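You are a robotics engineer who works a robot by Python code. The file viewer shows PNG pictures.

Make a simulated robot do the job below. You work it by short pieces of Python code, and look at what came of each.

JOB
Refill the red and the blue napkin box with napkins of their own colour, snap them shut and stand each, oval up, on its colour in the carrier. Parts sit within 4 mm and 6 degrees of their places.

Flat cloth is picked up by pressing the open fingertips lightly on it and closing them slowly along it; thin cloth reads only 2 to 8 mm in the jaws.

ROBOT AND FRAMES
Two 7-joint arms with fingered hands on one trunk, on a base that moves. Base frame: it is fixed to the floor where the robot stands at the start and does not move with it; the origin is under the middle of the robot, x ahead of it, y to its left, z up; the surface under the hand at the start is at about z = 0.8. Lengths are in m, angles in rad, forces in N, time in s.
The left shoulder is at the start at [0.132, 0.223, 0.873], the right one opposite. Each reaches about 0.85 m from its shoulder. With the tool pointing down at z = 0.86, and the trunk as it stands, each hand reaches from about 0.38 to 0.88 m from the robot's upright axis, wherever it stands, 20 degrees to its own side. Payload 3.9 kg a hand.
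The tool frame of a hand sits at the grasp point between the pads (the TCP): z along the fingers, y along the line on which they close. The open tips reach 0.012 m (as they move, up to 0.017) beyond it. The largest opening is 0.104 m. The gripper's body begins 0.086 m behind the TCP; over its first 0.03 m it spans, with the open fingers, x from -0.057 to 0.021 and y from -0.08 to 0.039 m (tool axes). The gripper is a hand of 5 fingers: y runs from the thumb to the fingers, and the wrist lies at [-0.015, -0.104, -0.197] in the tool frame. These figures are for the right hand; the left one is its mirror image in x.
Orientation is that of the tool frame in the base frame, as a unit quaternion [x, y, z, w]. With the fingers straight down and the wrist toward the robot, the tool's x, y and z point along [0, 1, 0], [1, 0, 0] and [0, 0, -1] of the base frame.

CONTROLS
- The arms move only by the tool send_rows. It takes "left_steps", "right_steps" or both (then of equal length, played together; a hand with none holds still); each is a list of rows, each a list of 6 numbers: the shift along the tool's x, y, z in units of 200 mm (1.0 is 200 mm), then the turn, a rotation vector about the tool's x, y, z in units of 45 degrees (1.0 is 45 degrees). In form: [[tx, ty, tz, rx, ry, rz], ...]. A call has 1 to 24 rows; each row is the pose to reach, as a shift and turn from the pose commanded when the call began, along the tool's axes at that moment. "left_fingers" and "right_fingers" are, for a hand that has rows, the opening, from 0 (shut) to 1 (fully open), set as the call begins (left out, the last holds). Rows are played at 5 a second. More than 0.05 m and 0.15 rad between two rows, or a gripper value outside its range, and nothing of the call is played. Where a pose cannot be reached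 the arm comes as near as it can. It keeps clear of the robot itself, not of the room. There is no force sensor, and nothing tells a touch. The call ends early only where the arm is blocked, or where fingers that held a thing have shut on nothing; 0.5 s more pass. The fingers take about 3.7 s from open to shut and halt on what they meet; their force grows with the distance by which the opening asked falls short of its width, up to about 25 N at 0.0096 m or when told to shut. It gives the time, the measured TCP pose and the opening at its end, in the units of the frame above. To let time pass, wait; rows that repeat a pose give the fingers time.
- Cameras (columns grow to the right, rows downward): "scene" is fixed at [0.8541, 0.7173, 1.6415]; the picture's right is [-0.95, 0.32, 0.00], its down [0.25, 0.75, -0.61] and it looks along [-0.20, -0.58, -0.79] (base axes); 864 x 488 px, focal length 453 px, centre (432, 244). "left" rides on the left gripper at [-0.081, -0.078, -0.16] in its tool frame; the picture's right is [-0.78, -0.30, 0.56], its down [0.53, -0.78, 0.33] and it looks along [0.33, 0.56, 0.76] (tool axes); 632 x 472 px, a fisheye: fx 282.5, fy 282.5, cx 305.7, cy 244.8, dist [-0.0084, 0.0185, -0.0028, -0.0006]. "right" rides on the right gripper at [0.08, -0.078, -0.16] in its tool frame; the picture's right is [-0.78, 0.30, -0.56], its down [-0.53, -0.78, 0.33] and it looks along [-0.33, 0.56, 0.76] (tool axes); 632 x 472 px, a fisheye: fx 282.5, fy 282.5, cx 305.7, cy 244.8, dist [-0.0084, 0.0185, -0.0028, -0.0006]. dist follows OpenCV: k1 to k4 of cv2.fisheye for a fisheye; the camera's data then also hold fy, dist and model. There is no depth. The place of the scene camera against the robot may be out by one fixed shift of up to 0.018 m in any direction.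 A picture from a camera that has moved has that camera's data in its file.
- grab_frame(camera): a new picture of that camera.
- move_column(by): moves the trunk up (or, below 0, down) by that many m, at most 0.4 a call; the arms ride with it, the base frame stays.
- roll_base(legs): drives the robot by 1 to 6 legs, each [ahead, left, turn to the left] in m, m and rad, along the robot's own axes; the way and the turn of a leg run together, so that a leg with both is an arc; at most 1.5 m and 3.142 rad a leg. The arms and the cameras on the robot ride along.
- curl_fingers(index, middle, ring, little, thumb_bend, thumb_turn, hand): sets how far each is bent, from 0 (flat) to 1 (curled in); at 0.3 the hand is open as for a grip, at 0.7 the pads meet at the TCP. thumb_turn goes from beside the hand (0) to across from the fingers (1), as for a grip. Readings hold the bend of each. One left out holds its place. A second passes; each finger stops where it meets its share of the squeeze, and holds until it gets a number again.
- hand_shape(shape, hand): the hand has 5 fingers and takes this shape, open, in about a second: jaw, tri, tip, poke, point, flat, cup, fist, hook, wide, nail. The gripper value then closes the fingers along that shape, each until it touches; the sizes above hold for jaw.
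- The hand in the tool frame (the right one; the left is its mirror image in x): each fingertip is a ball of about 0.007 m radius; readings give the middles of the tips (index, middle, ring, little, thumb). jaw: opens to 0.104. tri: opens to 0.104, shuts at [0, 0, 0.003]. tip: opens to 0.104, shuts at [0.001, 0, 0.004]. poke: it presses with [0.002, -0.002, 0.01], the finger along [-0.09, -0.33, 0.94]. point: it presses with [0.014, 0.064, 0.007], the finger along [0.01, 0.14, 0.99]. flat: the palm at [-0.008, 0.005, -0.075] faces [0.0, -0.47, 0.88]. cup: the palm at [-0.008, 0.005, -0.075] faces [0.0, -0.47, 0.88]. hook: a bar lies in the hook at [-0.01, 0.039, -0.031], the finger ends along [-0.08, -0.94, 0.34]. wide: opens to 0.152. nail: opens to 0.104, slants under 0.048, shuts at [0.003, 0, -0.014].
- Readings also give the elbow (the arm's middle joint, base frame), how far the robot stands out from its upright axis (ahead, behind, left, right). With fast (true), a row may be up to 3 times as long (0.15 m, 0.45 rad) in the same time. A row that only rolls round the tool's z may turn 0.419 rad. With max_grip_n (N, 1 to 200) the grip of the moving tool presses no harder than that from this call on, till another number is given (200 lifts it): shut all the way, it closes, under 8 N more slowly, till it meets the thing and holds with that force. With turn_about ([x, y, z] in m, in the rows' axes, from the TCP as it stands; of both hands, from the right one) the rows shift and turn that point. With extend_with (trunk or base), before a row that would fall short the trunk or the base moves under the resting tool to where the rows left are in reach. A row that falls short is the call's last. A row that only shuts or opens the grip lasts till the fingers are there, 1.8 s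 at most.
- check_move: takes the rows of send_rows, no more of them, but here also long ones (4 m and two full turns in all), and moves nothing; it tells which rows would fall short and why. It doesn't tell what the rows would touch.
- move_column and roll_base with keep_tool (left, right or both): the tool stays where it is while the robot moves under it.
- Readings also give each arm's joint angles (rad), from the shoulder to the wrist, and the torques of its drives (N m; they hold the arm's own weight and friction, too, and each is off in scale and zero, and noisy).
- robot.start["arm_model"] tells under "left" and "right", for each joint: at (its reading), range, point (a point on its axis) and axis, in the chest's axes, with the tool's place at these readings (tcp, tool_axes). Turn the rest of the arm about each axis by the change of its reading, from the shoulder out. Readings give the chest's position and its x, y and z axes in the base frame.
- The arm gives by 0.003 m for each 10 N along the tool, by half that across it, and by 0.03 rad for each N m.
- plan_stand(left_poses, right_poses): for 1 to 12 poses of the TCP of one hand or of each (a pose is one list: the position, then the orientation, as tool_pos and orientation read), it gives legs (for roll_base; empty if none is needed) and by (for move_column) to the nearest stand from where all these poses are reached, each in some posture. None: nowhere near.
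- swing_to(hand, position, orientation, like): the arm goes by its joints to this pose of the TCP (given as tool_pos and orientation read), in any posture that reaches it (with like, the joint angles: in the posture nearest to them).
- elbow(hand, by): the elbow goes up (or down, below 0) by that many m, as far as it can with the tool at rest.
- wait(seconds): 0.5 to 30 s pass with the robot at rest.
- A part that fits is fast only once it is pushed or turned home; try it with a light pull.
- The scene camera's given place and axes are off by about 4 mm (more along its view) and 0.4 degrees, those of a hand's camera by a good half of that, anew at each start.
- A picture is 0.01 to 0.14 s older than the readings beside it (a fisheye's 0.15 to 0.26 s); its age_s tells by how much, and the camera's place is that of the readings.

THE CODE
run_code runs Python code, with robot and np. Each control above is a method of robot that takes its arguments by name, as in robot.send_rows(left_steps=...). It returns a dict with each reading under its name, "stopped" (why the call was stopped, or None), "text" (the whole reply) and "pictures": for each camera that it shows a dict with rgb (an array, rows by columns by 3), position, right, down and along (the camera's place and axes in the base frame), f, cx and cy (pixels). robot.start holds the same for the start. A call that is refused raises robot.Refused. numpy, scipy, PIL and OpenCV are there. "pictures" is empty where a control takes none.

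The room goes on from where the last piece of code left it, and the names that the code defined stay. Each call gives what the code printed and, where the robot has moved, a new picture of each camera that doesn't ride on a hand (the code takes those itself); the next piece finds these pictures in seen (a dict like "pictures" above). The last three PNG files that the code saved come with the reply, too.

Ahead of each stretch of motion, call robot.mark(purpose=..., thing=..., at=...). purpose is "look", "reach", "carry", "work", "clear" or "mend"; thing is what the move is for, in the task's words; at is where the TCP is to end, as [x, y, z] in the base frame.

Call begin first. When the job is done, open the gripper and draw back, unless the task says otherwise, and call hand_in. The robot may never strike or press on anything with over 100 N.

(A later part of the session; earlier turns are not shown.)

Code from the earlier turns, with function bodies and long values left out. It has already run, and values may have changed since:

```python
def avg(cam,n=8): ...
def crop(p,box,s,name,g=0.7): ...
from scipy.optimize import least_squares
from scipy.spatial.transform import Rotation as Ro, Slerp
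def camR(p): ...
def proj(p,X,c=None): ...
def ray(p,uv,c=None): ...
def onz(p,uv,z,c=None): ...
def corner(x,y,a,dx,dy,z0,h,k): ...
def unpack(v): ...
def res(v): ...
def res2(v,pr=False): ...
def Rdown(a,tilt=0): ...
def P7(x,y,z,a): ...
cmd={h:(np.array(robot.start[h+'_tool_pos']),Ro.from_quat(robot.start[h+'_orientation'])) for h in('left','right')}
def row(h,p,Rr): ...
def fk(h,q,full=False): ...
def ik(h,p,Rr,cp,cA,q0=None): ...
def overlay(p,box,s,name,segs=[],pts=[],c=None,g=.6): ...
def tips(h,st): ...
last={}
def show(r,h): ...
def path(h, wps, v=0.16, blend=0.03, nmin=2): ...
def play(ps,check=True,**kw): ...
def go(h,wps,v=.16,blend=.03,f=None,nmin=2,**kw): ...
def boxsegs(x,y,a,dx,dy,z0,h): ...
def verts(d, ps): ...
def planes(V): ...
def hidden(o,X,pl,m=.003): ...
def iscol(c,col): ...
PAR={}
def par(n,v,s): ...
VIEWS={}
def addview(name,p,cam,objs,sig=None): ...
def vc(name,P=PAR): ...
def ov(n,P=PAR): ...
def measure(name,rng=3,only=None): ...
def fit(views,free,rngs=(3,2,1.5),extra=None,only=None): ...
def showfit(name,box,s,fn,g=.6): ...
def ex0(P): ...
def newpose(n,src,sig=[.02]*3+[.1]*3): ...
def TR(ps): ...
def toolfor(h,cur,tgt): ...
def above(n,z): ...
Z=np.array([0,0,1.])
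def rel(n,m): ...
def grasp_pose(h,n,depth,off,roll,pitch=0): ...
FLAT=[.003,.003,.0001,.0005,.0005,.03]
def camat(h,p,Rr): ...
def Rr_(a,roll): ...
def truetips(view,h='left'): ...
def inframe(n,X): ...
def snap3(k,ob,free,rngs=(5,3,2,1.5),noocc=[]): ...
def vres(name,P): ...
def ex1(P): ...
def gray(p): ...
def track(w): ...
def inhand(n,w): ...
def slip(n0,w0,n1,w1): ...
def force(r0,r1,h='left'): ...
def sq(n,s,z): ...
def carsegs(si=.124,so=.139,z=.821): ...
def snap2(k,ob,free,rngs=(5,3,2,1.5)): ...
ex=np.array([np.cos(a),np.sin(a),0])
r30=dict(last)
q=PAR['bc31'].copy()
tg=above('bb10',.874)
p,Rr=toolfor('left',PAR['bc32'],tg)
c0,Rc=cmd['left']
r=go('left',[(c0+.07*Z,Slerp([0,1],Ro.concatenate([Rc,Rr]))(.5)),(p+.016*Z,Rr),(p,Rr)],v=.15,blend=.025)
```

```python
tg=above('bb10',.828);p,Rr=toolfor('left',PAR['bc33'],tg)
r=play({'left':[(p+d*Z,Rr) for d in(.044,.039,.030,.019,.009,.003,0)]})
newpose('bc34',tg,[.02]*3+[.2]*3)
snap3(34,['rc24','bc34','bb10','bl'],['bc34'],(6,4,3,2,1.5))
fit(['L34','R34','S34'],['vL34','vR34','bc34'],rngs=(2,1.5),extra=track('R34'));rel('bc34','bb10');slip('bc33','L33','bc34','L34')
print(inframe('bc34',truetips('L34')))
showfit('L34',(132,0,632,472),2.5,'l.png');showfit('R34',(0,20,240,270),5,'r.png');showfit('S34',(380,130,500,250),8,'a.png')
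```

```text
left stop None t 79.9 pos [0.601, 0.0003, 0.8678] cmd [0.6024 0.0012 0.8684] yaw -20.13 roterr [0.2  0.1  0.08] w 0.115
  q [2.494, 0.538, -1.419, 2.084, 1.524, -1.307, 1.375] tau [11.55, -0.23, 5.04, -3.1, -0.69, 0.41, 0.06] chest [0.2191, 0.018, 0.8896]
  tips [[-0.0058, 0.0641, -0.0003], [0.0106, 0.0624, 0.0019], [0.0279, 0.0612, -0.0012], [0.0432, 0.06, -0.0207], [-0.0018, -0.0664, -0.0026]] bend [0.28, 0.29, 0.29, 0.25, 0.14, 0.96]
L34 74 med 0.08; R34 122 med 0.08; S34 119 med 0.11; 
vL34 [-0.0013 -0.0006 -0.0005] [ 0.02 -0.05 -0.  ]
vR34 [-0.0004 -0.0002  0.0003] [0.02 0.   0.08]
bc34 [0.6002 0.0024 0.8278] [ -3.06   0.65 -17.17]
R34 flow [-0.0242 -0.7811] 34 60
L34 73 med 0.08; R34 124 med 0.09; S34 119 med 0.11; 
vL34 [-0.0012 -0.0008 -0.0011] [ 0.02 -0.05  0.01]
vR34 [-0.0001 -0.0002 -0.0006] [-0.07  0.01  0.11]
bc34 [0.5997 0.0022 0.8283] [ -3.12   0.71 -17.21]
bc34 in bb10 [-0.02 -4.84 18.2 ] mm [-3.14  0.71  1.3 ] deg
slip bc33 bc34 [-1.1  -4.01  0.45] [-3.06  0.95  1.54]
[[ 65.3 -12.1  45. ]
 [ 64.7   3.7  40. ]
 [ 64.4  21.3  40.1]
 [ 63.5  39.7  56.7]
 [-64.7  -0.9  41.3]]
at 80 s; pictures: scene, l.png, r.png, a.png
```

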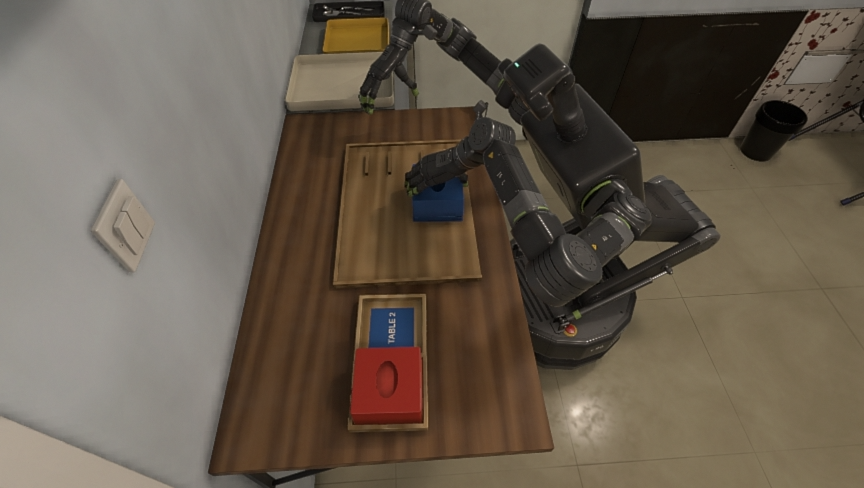

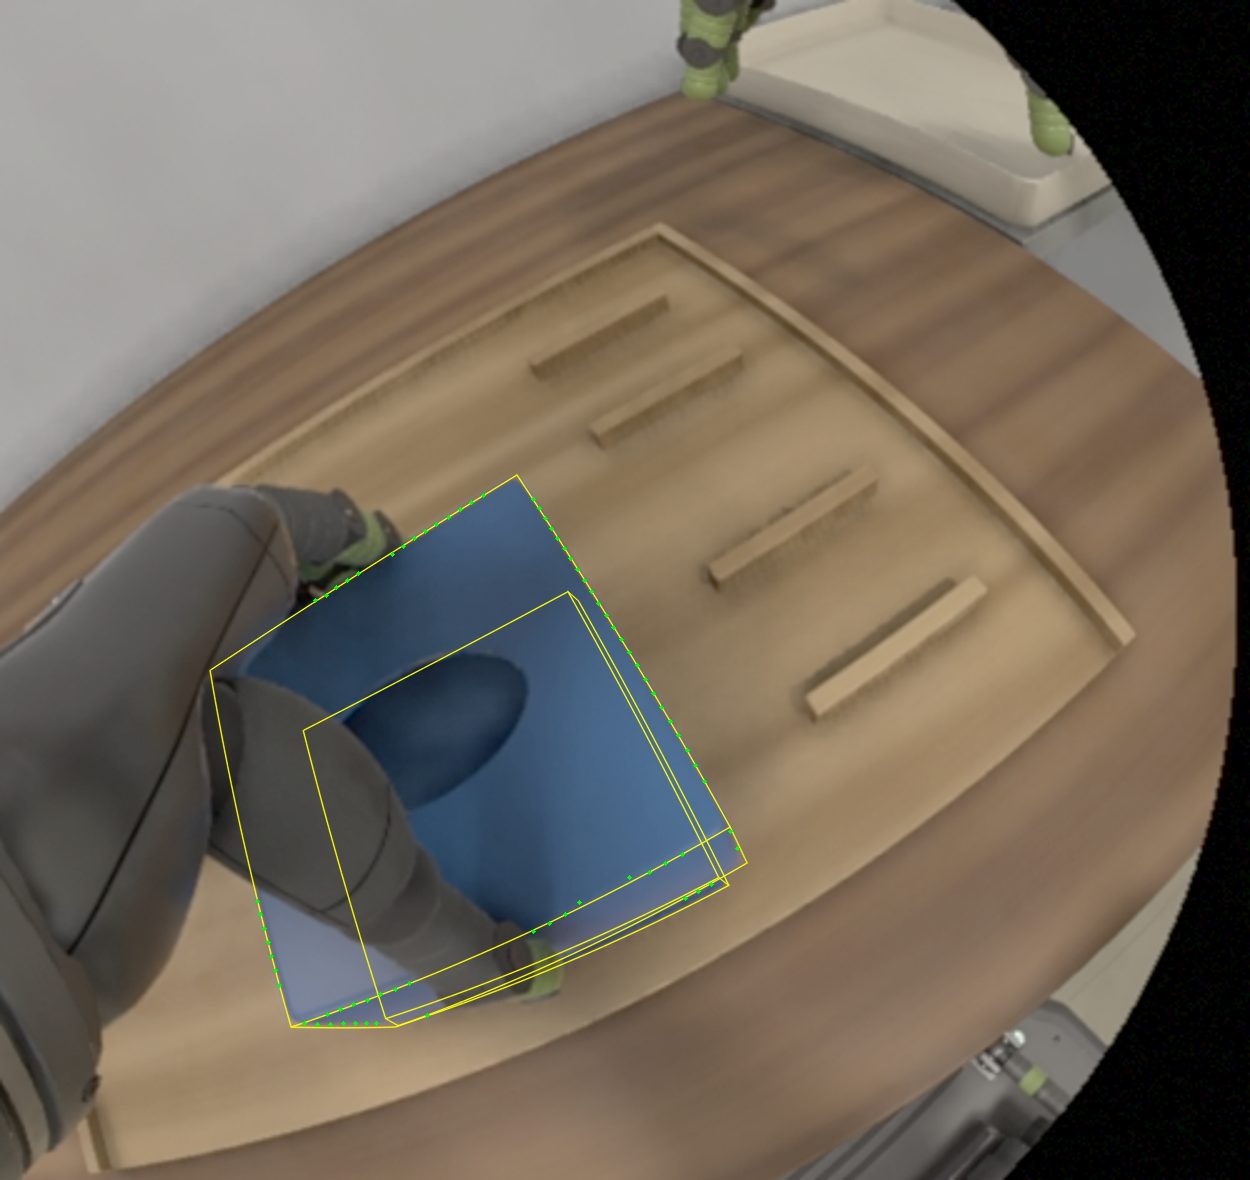

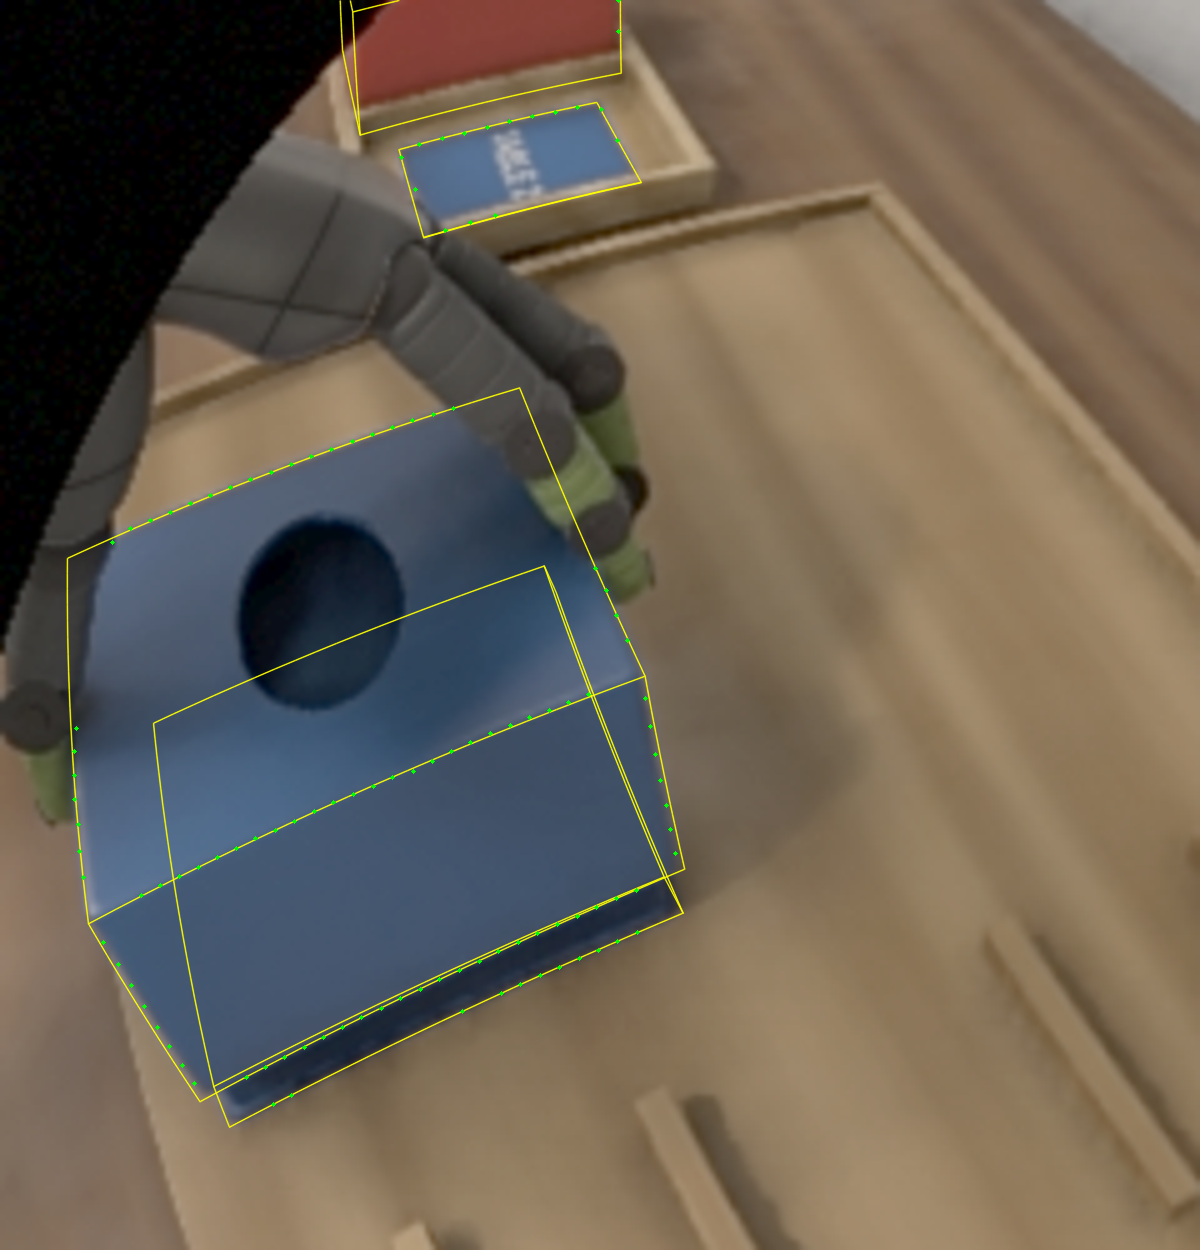

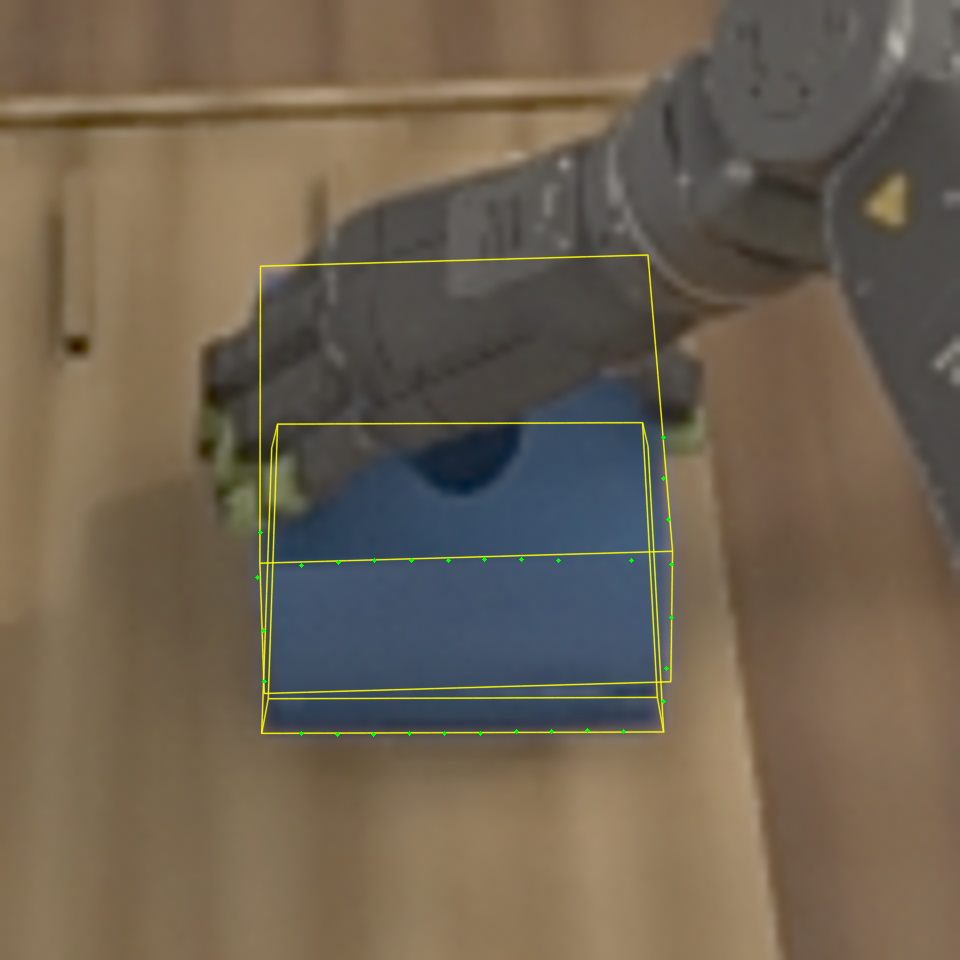

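```python
tg=above('bb10',.817);p,Rr=toolfor('left',PAR['bc34'],tg);r34=dict(last)
robot.mark(purpose='work',thing='blue box cover',at=[float(x) for x in p-.006*Z])
r=play({'left':[(p+d*Z,Rr) for d in(.0105,.009,.006,.0025,0)]},left_fingers=.72);print(force(r34,r))
newpose('bc35',tg,[.02]*3+[.2]*3);par('bb35',PAR['bb10'],FLAT)
snap3(35,['rc24','bc35','bb35','bl'],['bc35'],(6,4,3,2,1.5))
fit(['L35','R35','S35'],['vL35','vR35','bc35','bb35'],rngs=(2,1.5),extra=track('R35'));rel('bc35','bb10');rel('bb35','bb10');slip('bc34','L34','bc35','L35')
print(inframe('bc35',truetips('L35')))
showfit('L35',(132,0,632,472),2.5,'l.png');showfit('R35',(0,90,180,270),7,'r.png');crop(VIEWS['S35']['p'],(390,150,490,240),10,'a.png',.5)
```

```text
left stop None t 81.1 pos [0.6019, 0.0021, 0.8636] cmd [0.6027 0.0038 0.857 ] yaw -21.55 roterr [ 0.15 -0.15  0.1 ] w 0.1159
  q [2.512, 0.527, -1.447, 2.087, 1.506, -1.311, 1.346] tau [6.66, -1.55, 0.33, -0.52, 0.85, -0.53, -0.27] chest [0.2187, 0.0169, 0.8888]
  tips [[-0.0067, 0.0638, -0.0001], [0.0106, 0.0624, 0.0019], [0.0269, 0.0605, -0.0004], [0.0432, 0.06, -0.0207], [0.0005, -0.0671, -0.0027]] bend [0.28, 0.29, 0.29, 0.25, 0.07, 0.97]
[ 1.3 -0.7 13.1]
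L35 67 med 0.17; R35 107 med 0.07; S35 117 med 0.10; 
vL35 [ 0.0005 -0.0011 -0.0002] [ 0.06  0.02 -0.03]
vR35 [0.0001 0.0002 0.0001] [ 0.04 -0.02  0.03]
bc35 [0.6017 0.0077 0.8239] [ -0.3    0.64 -19.06]
R35 flow [ 0.2692 -0.7913] 26 60
L35 66 med 0.16; R35 108 med 0.07; S35 117 med 0.11; 
vL35 [ 0.0004 -0.0013  0.0001] [ 0.06  0.01 -0.04]
vR35 [0.0004 0.0001 0.0005] [ 0.08 -0.02 -0.01]
bc35 [0.602  0.0076 0.8237] [ -0.26   0.7  -18.96]
bb35 [0.6013 0.0067 0.8101] [  0.02   0.   -18.51]
bc35 in bb10 [ 0.36  1.06 13.57] mm [-0.28  0.69 -0.45] deg
bb35 in bb10 [ 0.   -0.06 -0.01] mm [-0.  0.  0.] deg
slip bc34 bc35 [-1.47  0.23  1.08] [-0.28  0.9  -0.65]
[[ 65.5 -16.1  45. ]
 [ 65.1   0.7  40.1]
 [ 64.   17.2  39.7]
 [ 63.4  36.7  57. ]
 [-64.8  -2.6  39. ]]
at 81 s; pictures: scene, l.png, r.png, a.png
```

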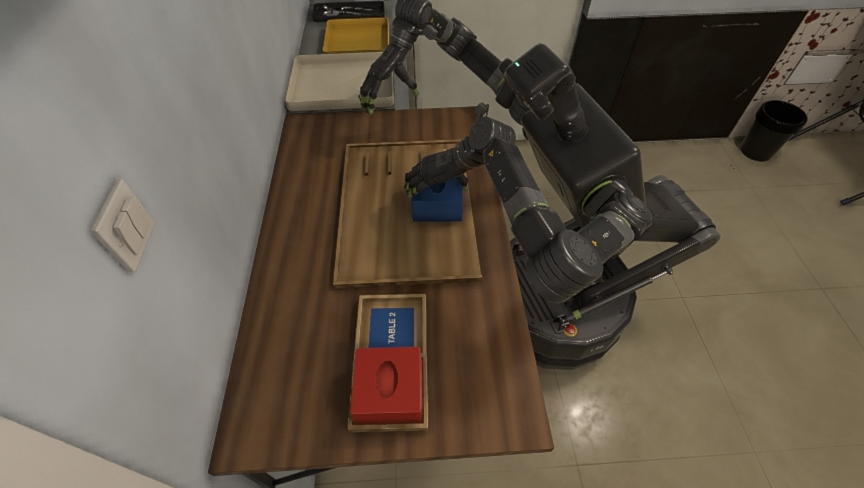

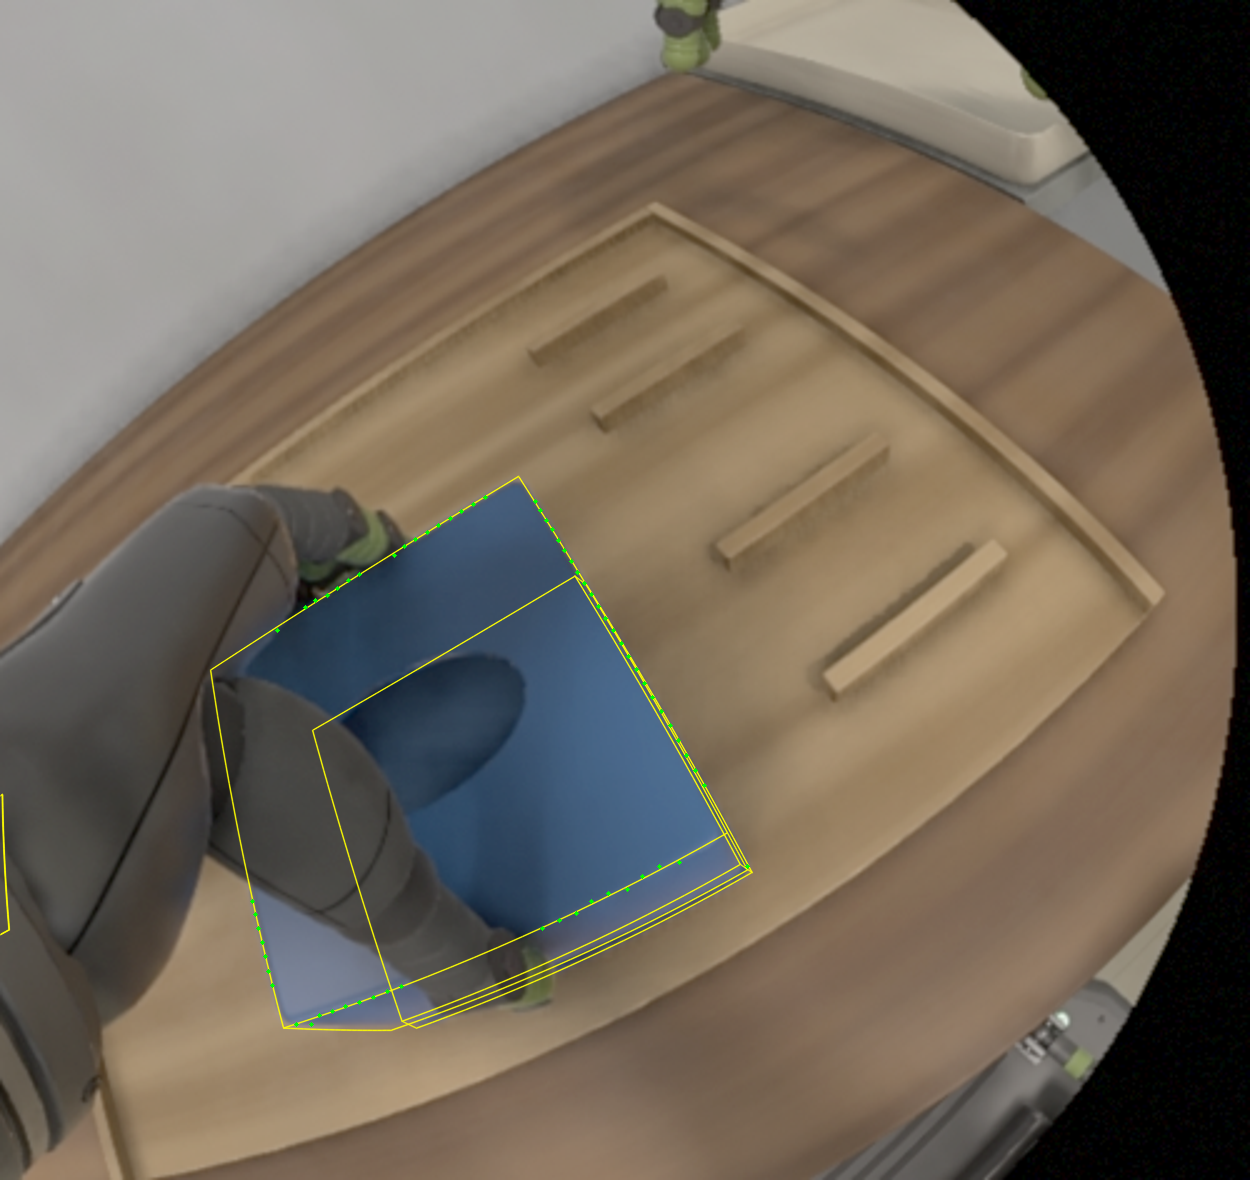

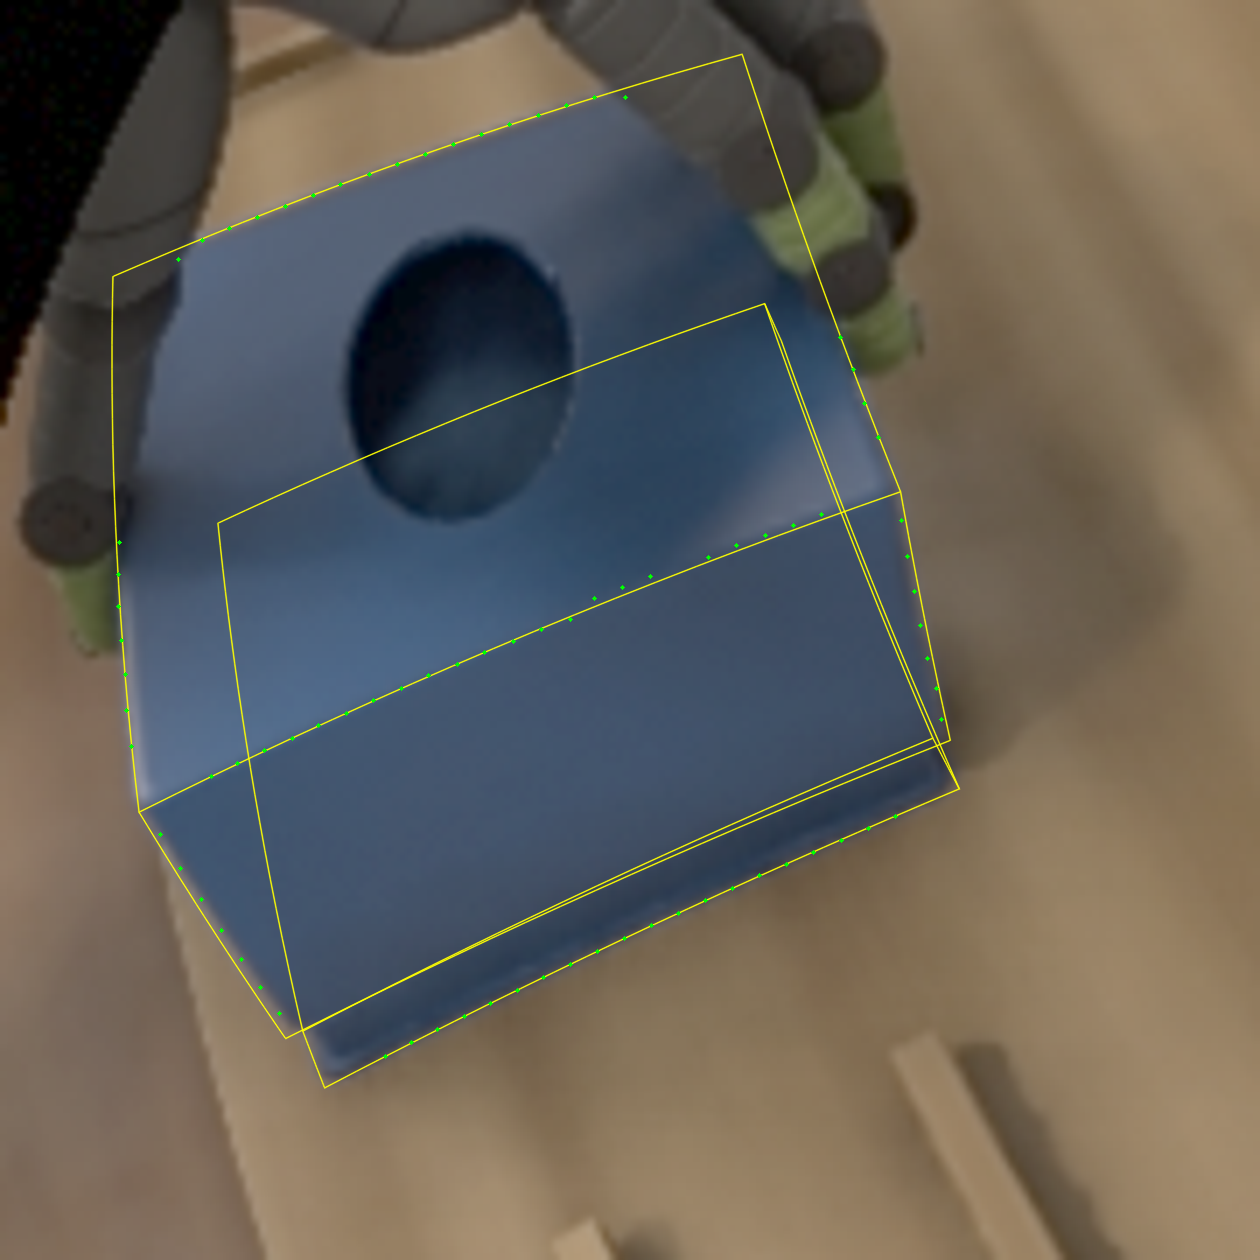

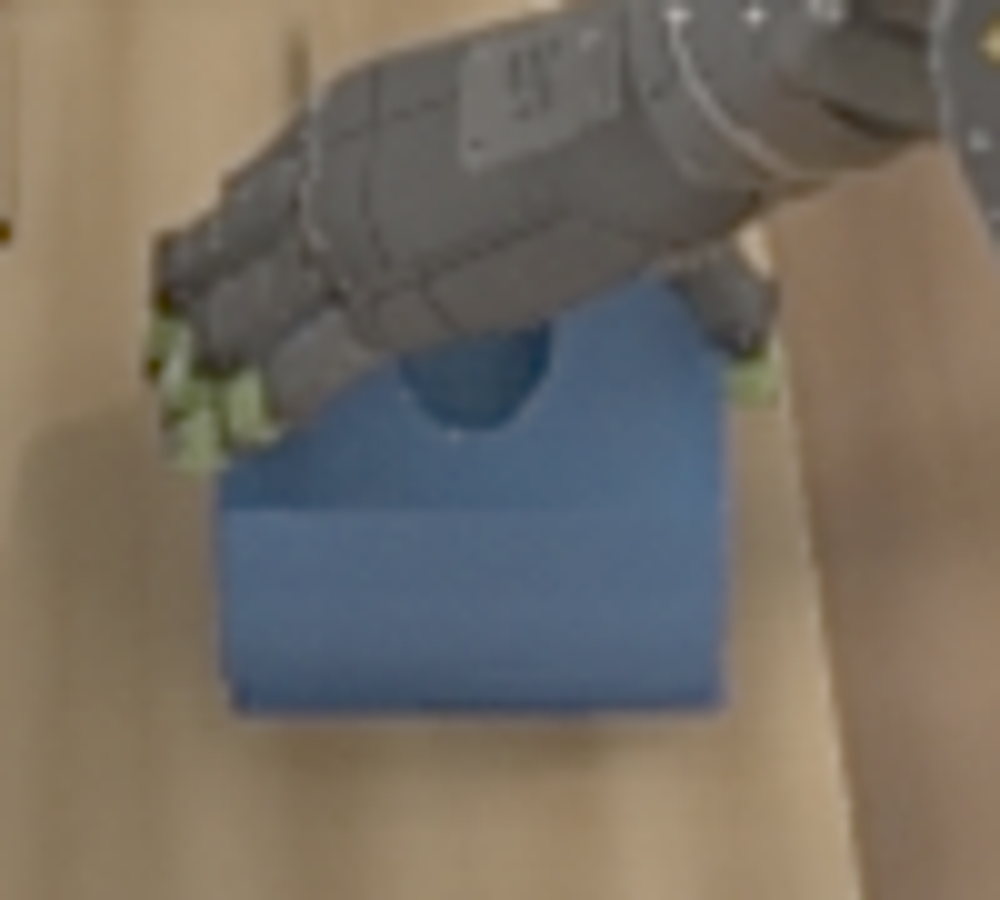

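```python
def wrench(r0,r1,n,h='left'):
    p,Rt,pts,axs=fk(h,r1[h+'_joint angles'],True);A=np.array(r1['chest axes']).T
    pts=(pts-p)@A.T+r1[h+'_tool_pos'];axs=axs@A.T;p0,r0_=TR(PAR[n])
    dt=np.array(r1[h+'_joint torques'])-r0[h+'_joint torques'];w=1/np.array([.8,.6,.5,.4,.12,.12,.06])
    def f(x): return np.r_[(-np.cross(axs,p0+r0_.apply([x[3],x[4],0])-pts)@r0_.apply(x[:3])-dt)*w]
    s=least_squares(f,[0,0,10,0,0]);print(s.x,np.sqrt(np.diag(np.linalg.inv(s.jac.T@s.jac))))
wrench(r34,last,'bc35')
def res_by(w):
    v=VIEWS[w]
    for n,(i,j,t,uv,nr,nv) in v['pack'].items():
        if n[1]=='l' or n=='rc24':continue
        V=ov(n);X=V[i]*(1-t[:,None])+V[j]*t[:,None];rr=((proj(v['p'],X,vc(w))-uv)*nr).sum(1)
        print(w,n,[(int(a),int(b),int(((i==a)&(j==b)).sum()),round(float(np.median(rr[(i==a)&(j==b)])),2)) for a,b in sorted(set(zip(i,j)))])
for w in('L35','R35','S35','R34','S34','L34'):res_by(w)
crop(VIEWS['R35']['p'],(15,170,155,260),10,'r.png',.4);crop(VIEWS['L35']['p'],(330,270,450,410),8,'l.png',.45)
```

```text
[-0.1746  1.0218 11.9709  0.0416 -0.0361] [1.6322 0.9214 1.4193 0.039  0.0194]
L35 bc35 [(0, 1, 16, 0.15), (1, 2, 24, -0.01), (2, 3, 16, 0.03), (2, 6, 1, -0.76), (3, 0, 7, -0.09), (3, 7, 2, 1.6)]
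R35 bc35 [(0, 1, 4, 0.1), (1, 2, 22, 0.09), (1, 5, 7, 0.66), (2, 3, 7, -0.03), (2, 6, 7, 0.98), (3, 0, 17, 0.07)]
R35 bb35 [(5, 6, 20, -0.02)]
S35 bc35 [(0, 1, 1, 0.12), (0, 4, 3, 0.07), (2, 3, 3, -0.03), (3, 0, 8, 0.2), (3, 7, 3, 0.15)]
S35 bb35 [(7, 4, 10, -0.16)]
R34 bc34 [(0, 1, 4, 0.08), (1, 2, 24, 0.07), (1, 5, 7, 0.88), (2, 3, 7, 0.13), (2, 6, 8, 1.01), (3, 0, 18, -0.13), (5, 6, 21, -0.07)]
R34 bb10 [(5, 6, 11, -0.09)]
S34 bc34 [(0, 1, 1, 0.12), (0, 4, 3, 0.02), (2, 3, 3, 0.13), (3, 0, 9, -0.39), (3, 7, 3, 0.05)]
S34 bb10 [(6, 7, 1, -0.19), (7, 4, 10, -0.05)]
L34 bc34 [(0, 1, 14, -0.01), (1, 2, 24, 0.06), (2, 3, 15, 0.02), (2, 6, 2, 0.82), (3, 0, 7, 0.04), (3, 7, 7, 1.6), (6, 7, 4, -0.31)]
at 81 s; pictures: r.png, l.png
```

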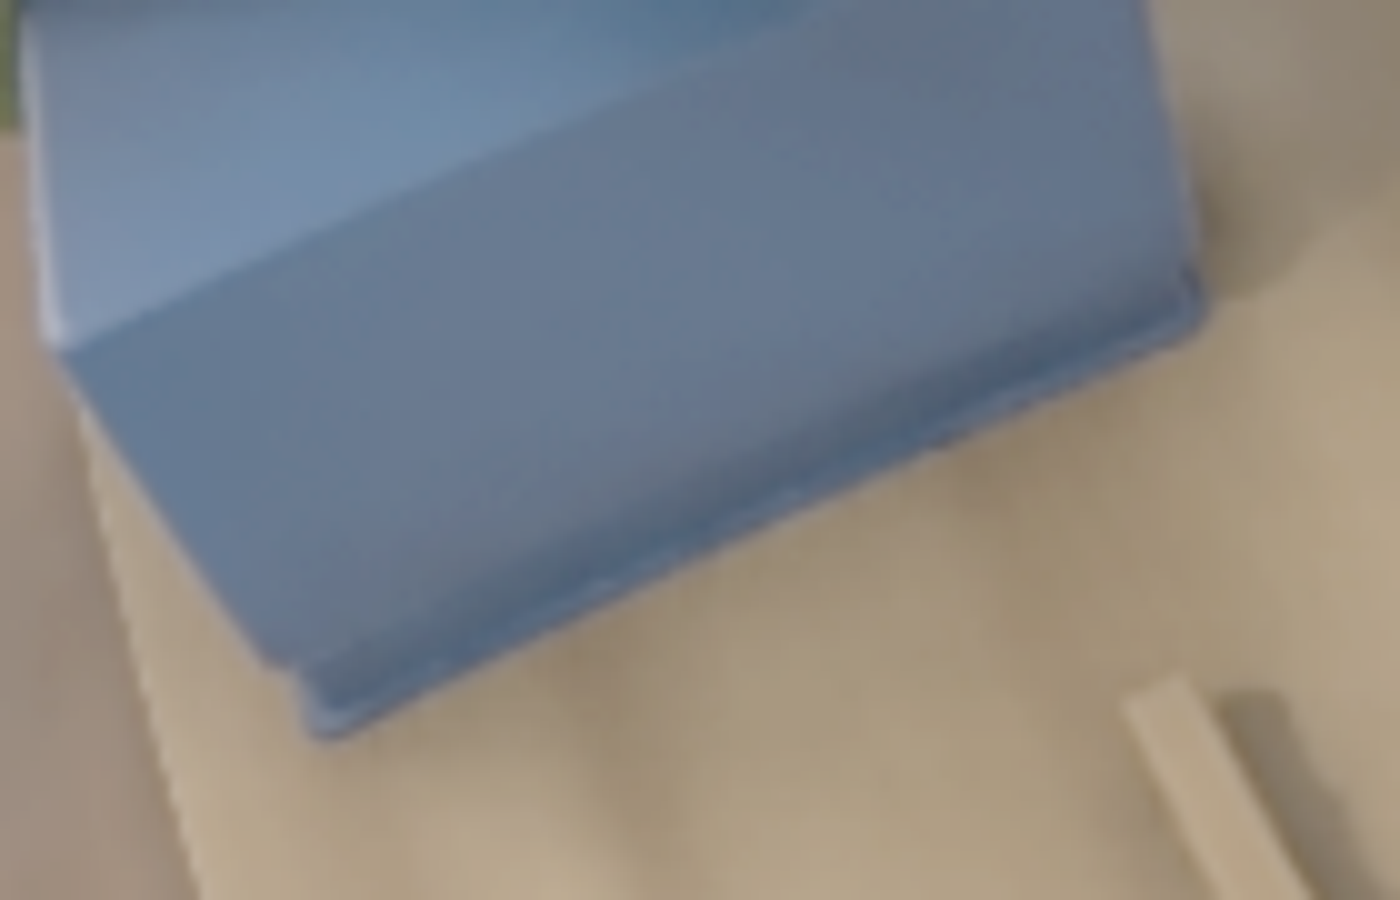

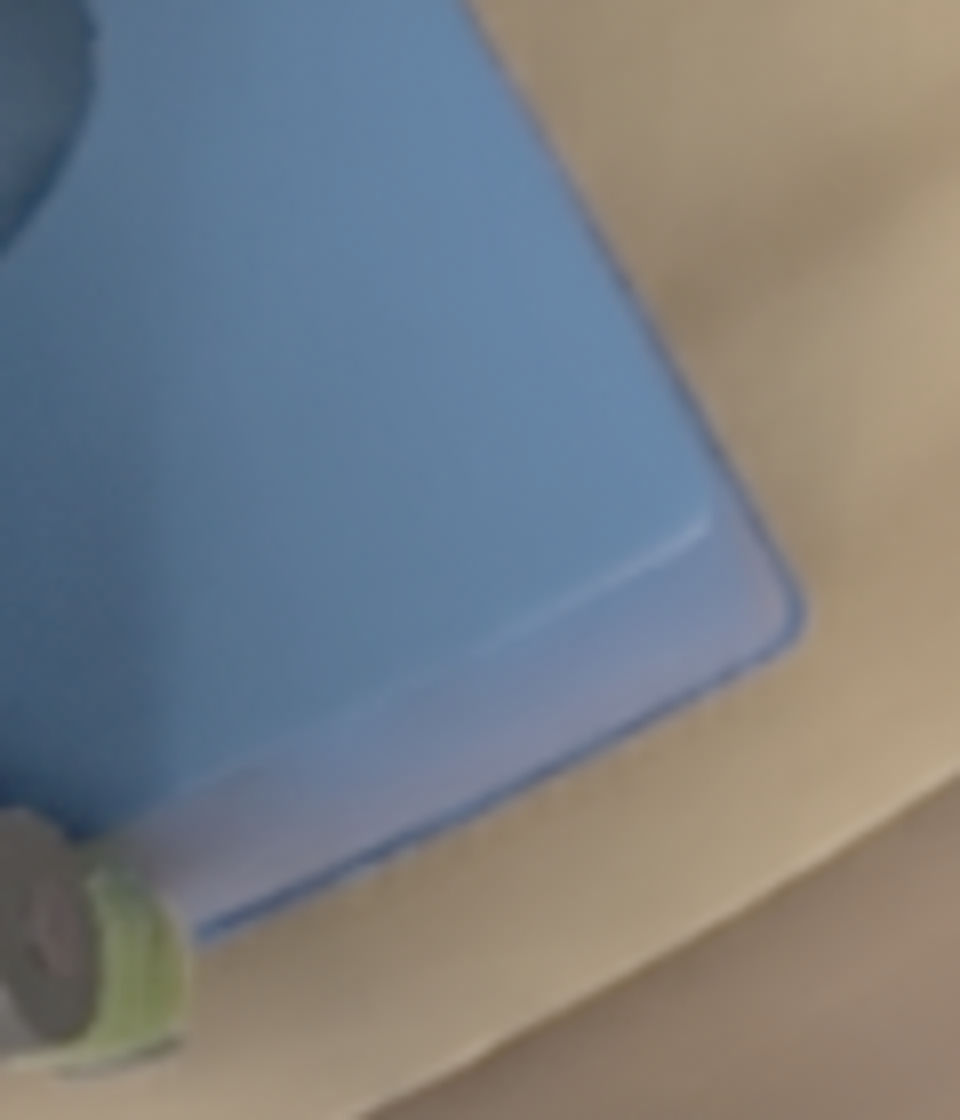

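```python
tg=above('bb10',PAR['bc35'][2]);tg[4]=np.radians(.4);tg[5]-=np.radians(.15);p,Rr=toolfor('left',PAR['bc35'],tg)
c0,Rc=cmd['left']
r=play({'left':[(c0*.7+p*.3+.0055*Z,Rr),(p+.0062*Z,Rr),(p+.005*Z,Rr),(p+.0035*Z,Rr)]});print(force(r34,r))
newpose('bc36',tg,[.02]*3+[.2]*3);par('bb36',PAR['bb10'],FLAT)
snap3(36,['rc24','bc36','bb36','bl'],['bc36'],(6,4,3,2,1.5))
fit(['L36','R36','S36'],['vL36','vR36','bc36','bb36'],rngs=(2,1.5),extra=track('R36'));rel('bc36','bb10');rel('bb36','bb10');slip('bc35','L35','bc36','L36')
wrench(r34,last,'bc36')
showfit('R36',(0,90,180,270),7,'a.png');crop(VIEWS['R36']['p'],(15,170,155,260),10,'r.png',.4);crop(VIEWS['L36']['p'],(330,270,450,410),8,'l.png',.45)
```

```text
left stop None t 82.5 pos [0.6, 0.0006, 0.8602] cmd [0.6019 0.0029 0.8605] yaw -21.48 roterr [ 0.05  0.13 -0.12] w 0.1169
  q [2.512, 0.525, -1.447, 2.103, 1.496, -1.314, 1.363] tau [11.76, 0.34, 5.51, -3.34, -0.88, 0.48, -0.04] chest [0.2189, 0.0185, 0.8881]
  tips [[-0.007, 0.0624, -0.0001], [0.0111, 0.0621, 0.0023], [0.0274, 0.061, 0.0004], [0.0432, 0.06, -0.0207], [-0.001, -0.0673, -0.0021]] bend [0.29, 0.29, 0.29, 0.26, 0.08, 0.96]
[-0.2 -0.5 -1.4]
L36 80 med 0.18; R36 110 med 0.08; S36 117 med 0.11; 
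vL36 [ 0.0001 -0.0007 -0.0009] [ 0.02  0.02 -0.02]
vR36 [-0.0005  0.0002  0.0011] [-0.03  0.03 -0.03]
bc36 [0.5996 0.0062 0.819 ] [ -0.81   0.07 -19.17]
R36 flow [-0.2038 -0.9455] 33 60
L36 59 med 0.10; R36 101 med 0.07; S36 117 med 0.10; 
vL36 [-0.0003 -0.0007 -0.    ] [ 0.03 -0.01 -0.02]
vR36 [0.0001 0.0001 0.0016] [-0.02 -0.02 -0.04]
bc36 [0.5999 0.0057 0.819 ] [ -0.81   0.23 -19.16]
bb36 [0.6012 0.0064 0.8102] [  0.02   0.   -18.85]
bc36 in bb10 [-0.98 -1.39  8.88] mm [-0.83  0.23 -0.65] deg
bb36 in bb10 [-0.   -0.39  0.01] mm [ 0.   -0.   -0.34] deg
slip bc35 bc36 [ 0.16 -1.08 -0.32] [-0.64 -0.4  -0.17]
[-0.7006  0.0586 -1.2504 -0.0736  0.0951] [1.3771 0.7464 1.4817 0.2764 0.0878]
at 82 s; pictures: scene, a.png, r.png, l.png
```

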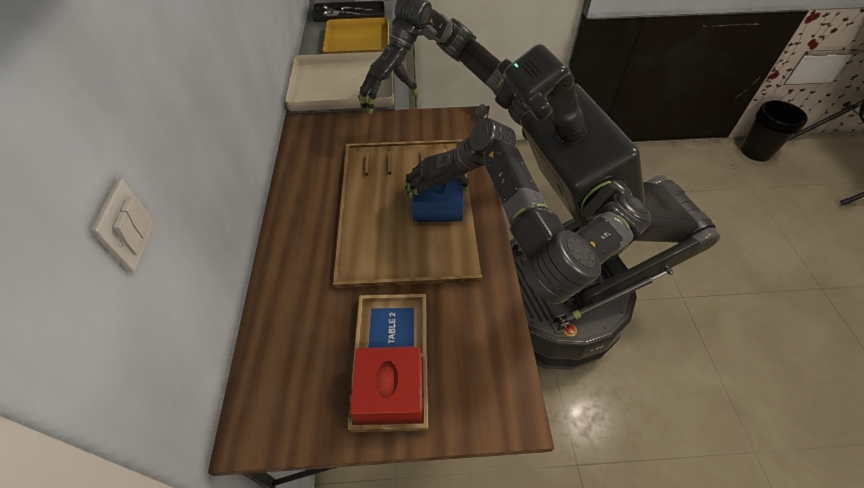

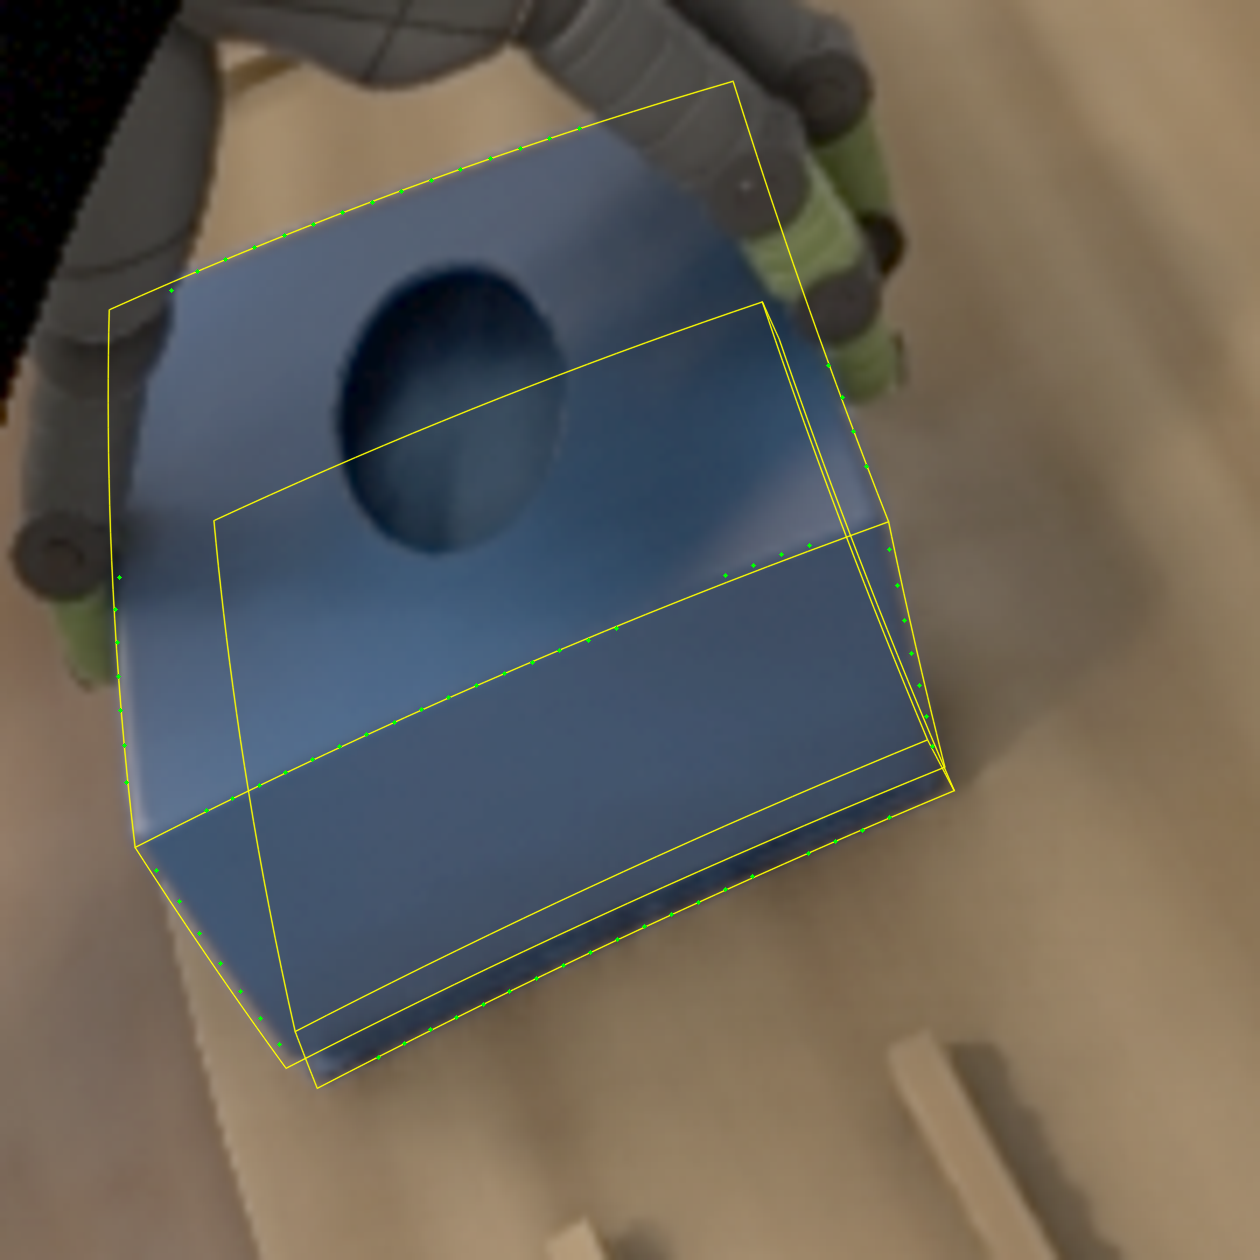

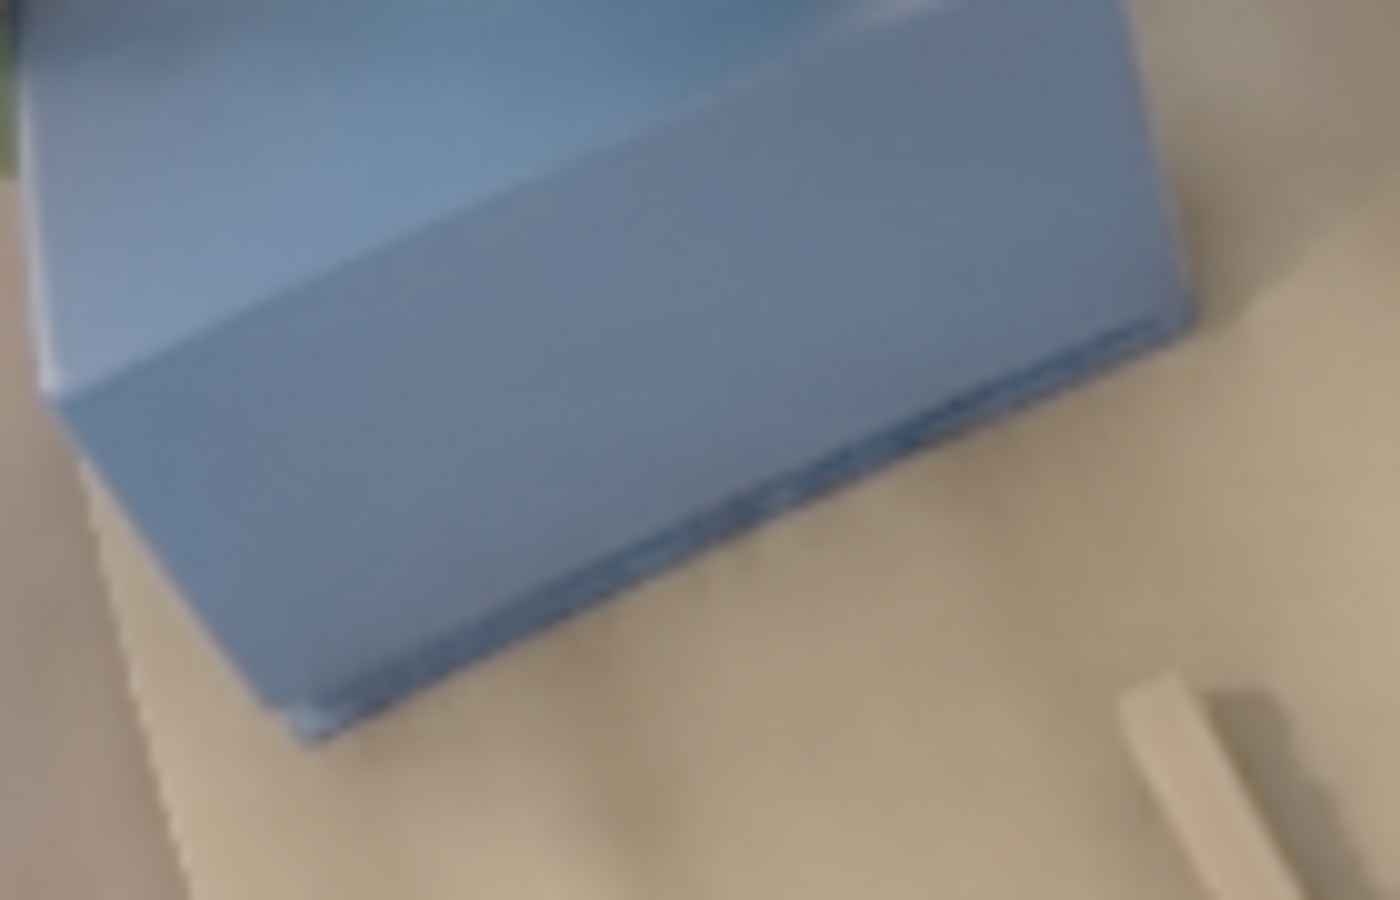

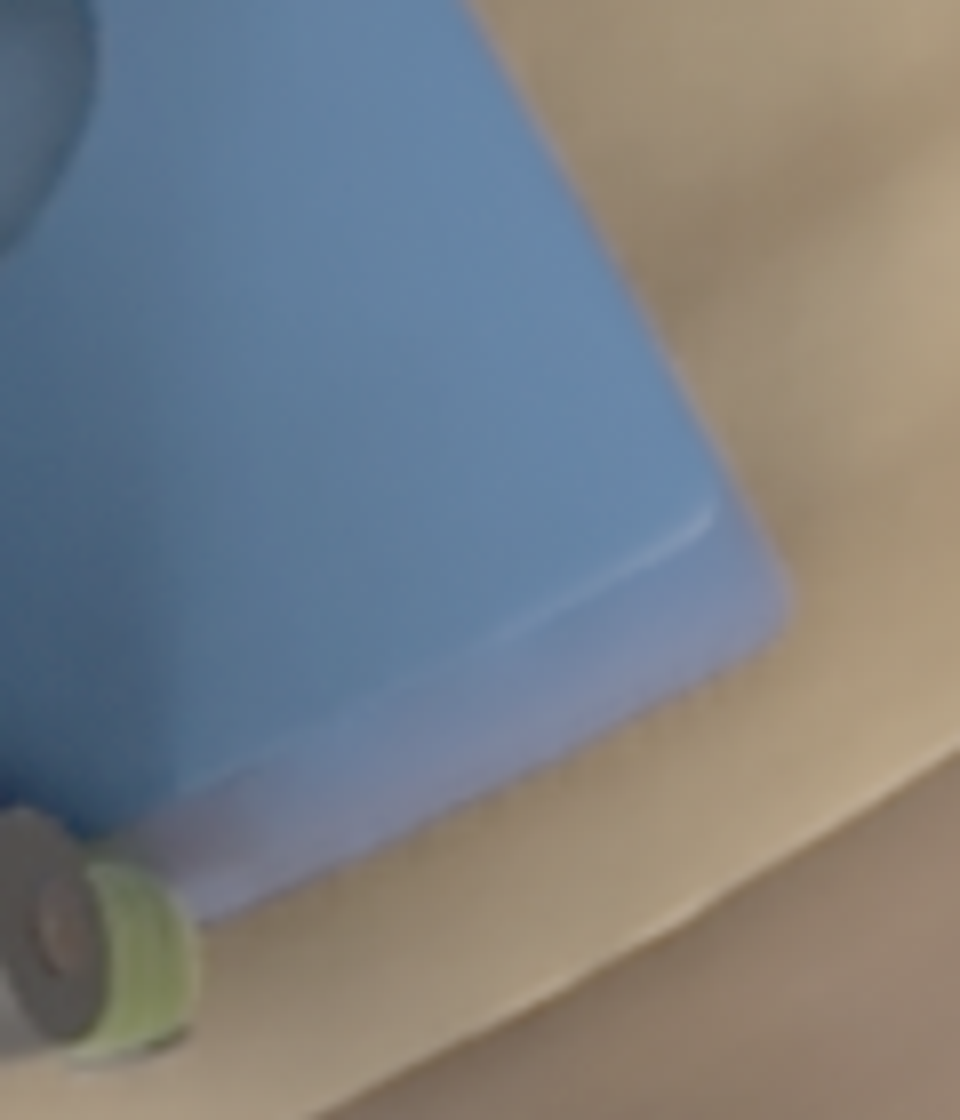

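```python
tg=above('bc36',.8115);tg[3]=np.radians(.3);p,Rr=toolfor('left',PAR['bc36'],tg);r36=dict(last)
robot.mark(purpose='work',thing='blue box cover',at=[float(x) for x in p])
r=play({'left':[(p+d*Z,Rr) for d in(.005,.001,-.004,-.009,-.013,-.015)]});print(force(r36,r))
tg[3]=0;newpose('bc37',tg,[.02]*3+[.2]*3)
snap3(37,['rc24','bc37','bl'],['bc37'],(6,4,3,2,1.5))
fit(['L37','R37','S37'],['vL37','vR37','bc37'],rngs=(2,1.5),extra=track('R37'));rel('bc37','bb10');slip('bc36','L36','bc37','L37')
wrench(r36,last,'bc37');print(inframe('bc37',truetips('L37')))
showfit('R37',(0,90,180,270),7,'a.png');crop(VIEWS['R37']['p'],(15,170,155,260),10,'r.png',.4);showfit('L37',(152,100,552,472),3,'l.png')
```

```text
left stop None t 84.3 pos [0.6001, 0.0021, 0.8516] cmd [0.6014 0.0022 0.838 ] yaw -21.95 roterr [-0.15 -0.04 -0.54] w 0.1165
  q [2.492, 0.517, -1.461, 2.112, 1.463, -1.312, 1.365] tau [3.42, -3.74, -3.99, 0.71, 0.96, -0.72, 0.08] chest [0.2157, 0.0184, 0.889]
  tips [[-0.006, 0.0647, -0.0015], [0.0108, 0.0634, 0.0029], [0.0287, 0.0616, -0.0009], [0.0432, 0.06, -0.0207], [-0.0032, -0.0656, -0.0016]] bend [0.27, 0.28, 0.28, 0.26, 0.12, 0.96]
[-3.6  4.9 27.1]
L37 86 med 0.08; R37 102 med 0.17; S37 116 med 0.11; 
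vL37 [-0.     -0.0008  0.0012] [ 0.02  0.   -0.02]
vR37 [-0.001  -0.001   0.0002] [0.03 0.02 0.17]
bc37 [0.6009 0.006  0.8115] [ -0.13  -0.   -18.72]
R37 flow [ 0.6591 -0.9993] 30 60
L37 86 med 0.09; R37 99 med 0.19; S37 116 med 0.11; 
vL37 [ 0.0003 -0.0011  0.0012] [ 0.03  0.02 -0.03]
vR37 [-0.     -0.0008 -0.0001] [-0.03 -0.    0.17]
bc37 [0.6008 0.0055 0.8116] [ -0.12   0.02 -18.71]
bc37 in bb10 [-0.04 -1.34  1.41] mm [-0.14  0.02 -0.2 ] deg
slip bc36 bc37 [ 0.86 -0.12  0.52] [-0.3   0.15  0.84]
[-2.5254 -0.4505 28.2634 -0.0147  0.0292] [1.6007 1.1038 1.4777 0.0149 0.0085]
[[ 65.9 -13.6  45.3]
 [ 65.9   2.4  38.4]
 [ 65.1  20.7  39.4]
 [ 63.5  38.1  56.8]
 [-63.8  -3.5  38.1]]
at 84 s; pictures: scene, a.png, r.png, l.png
```

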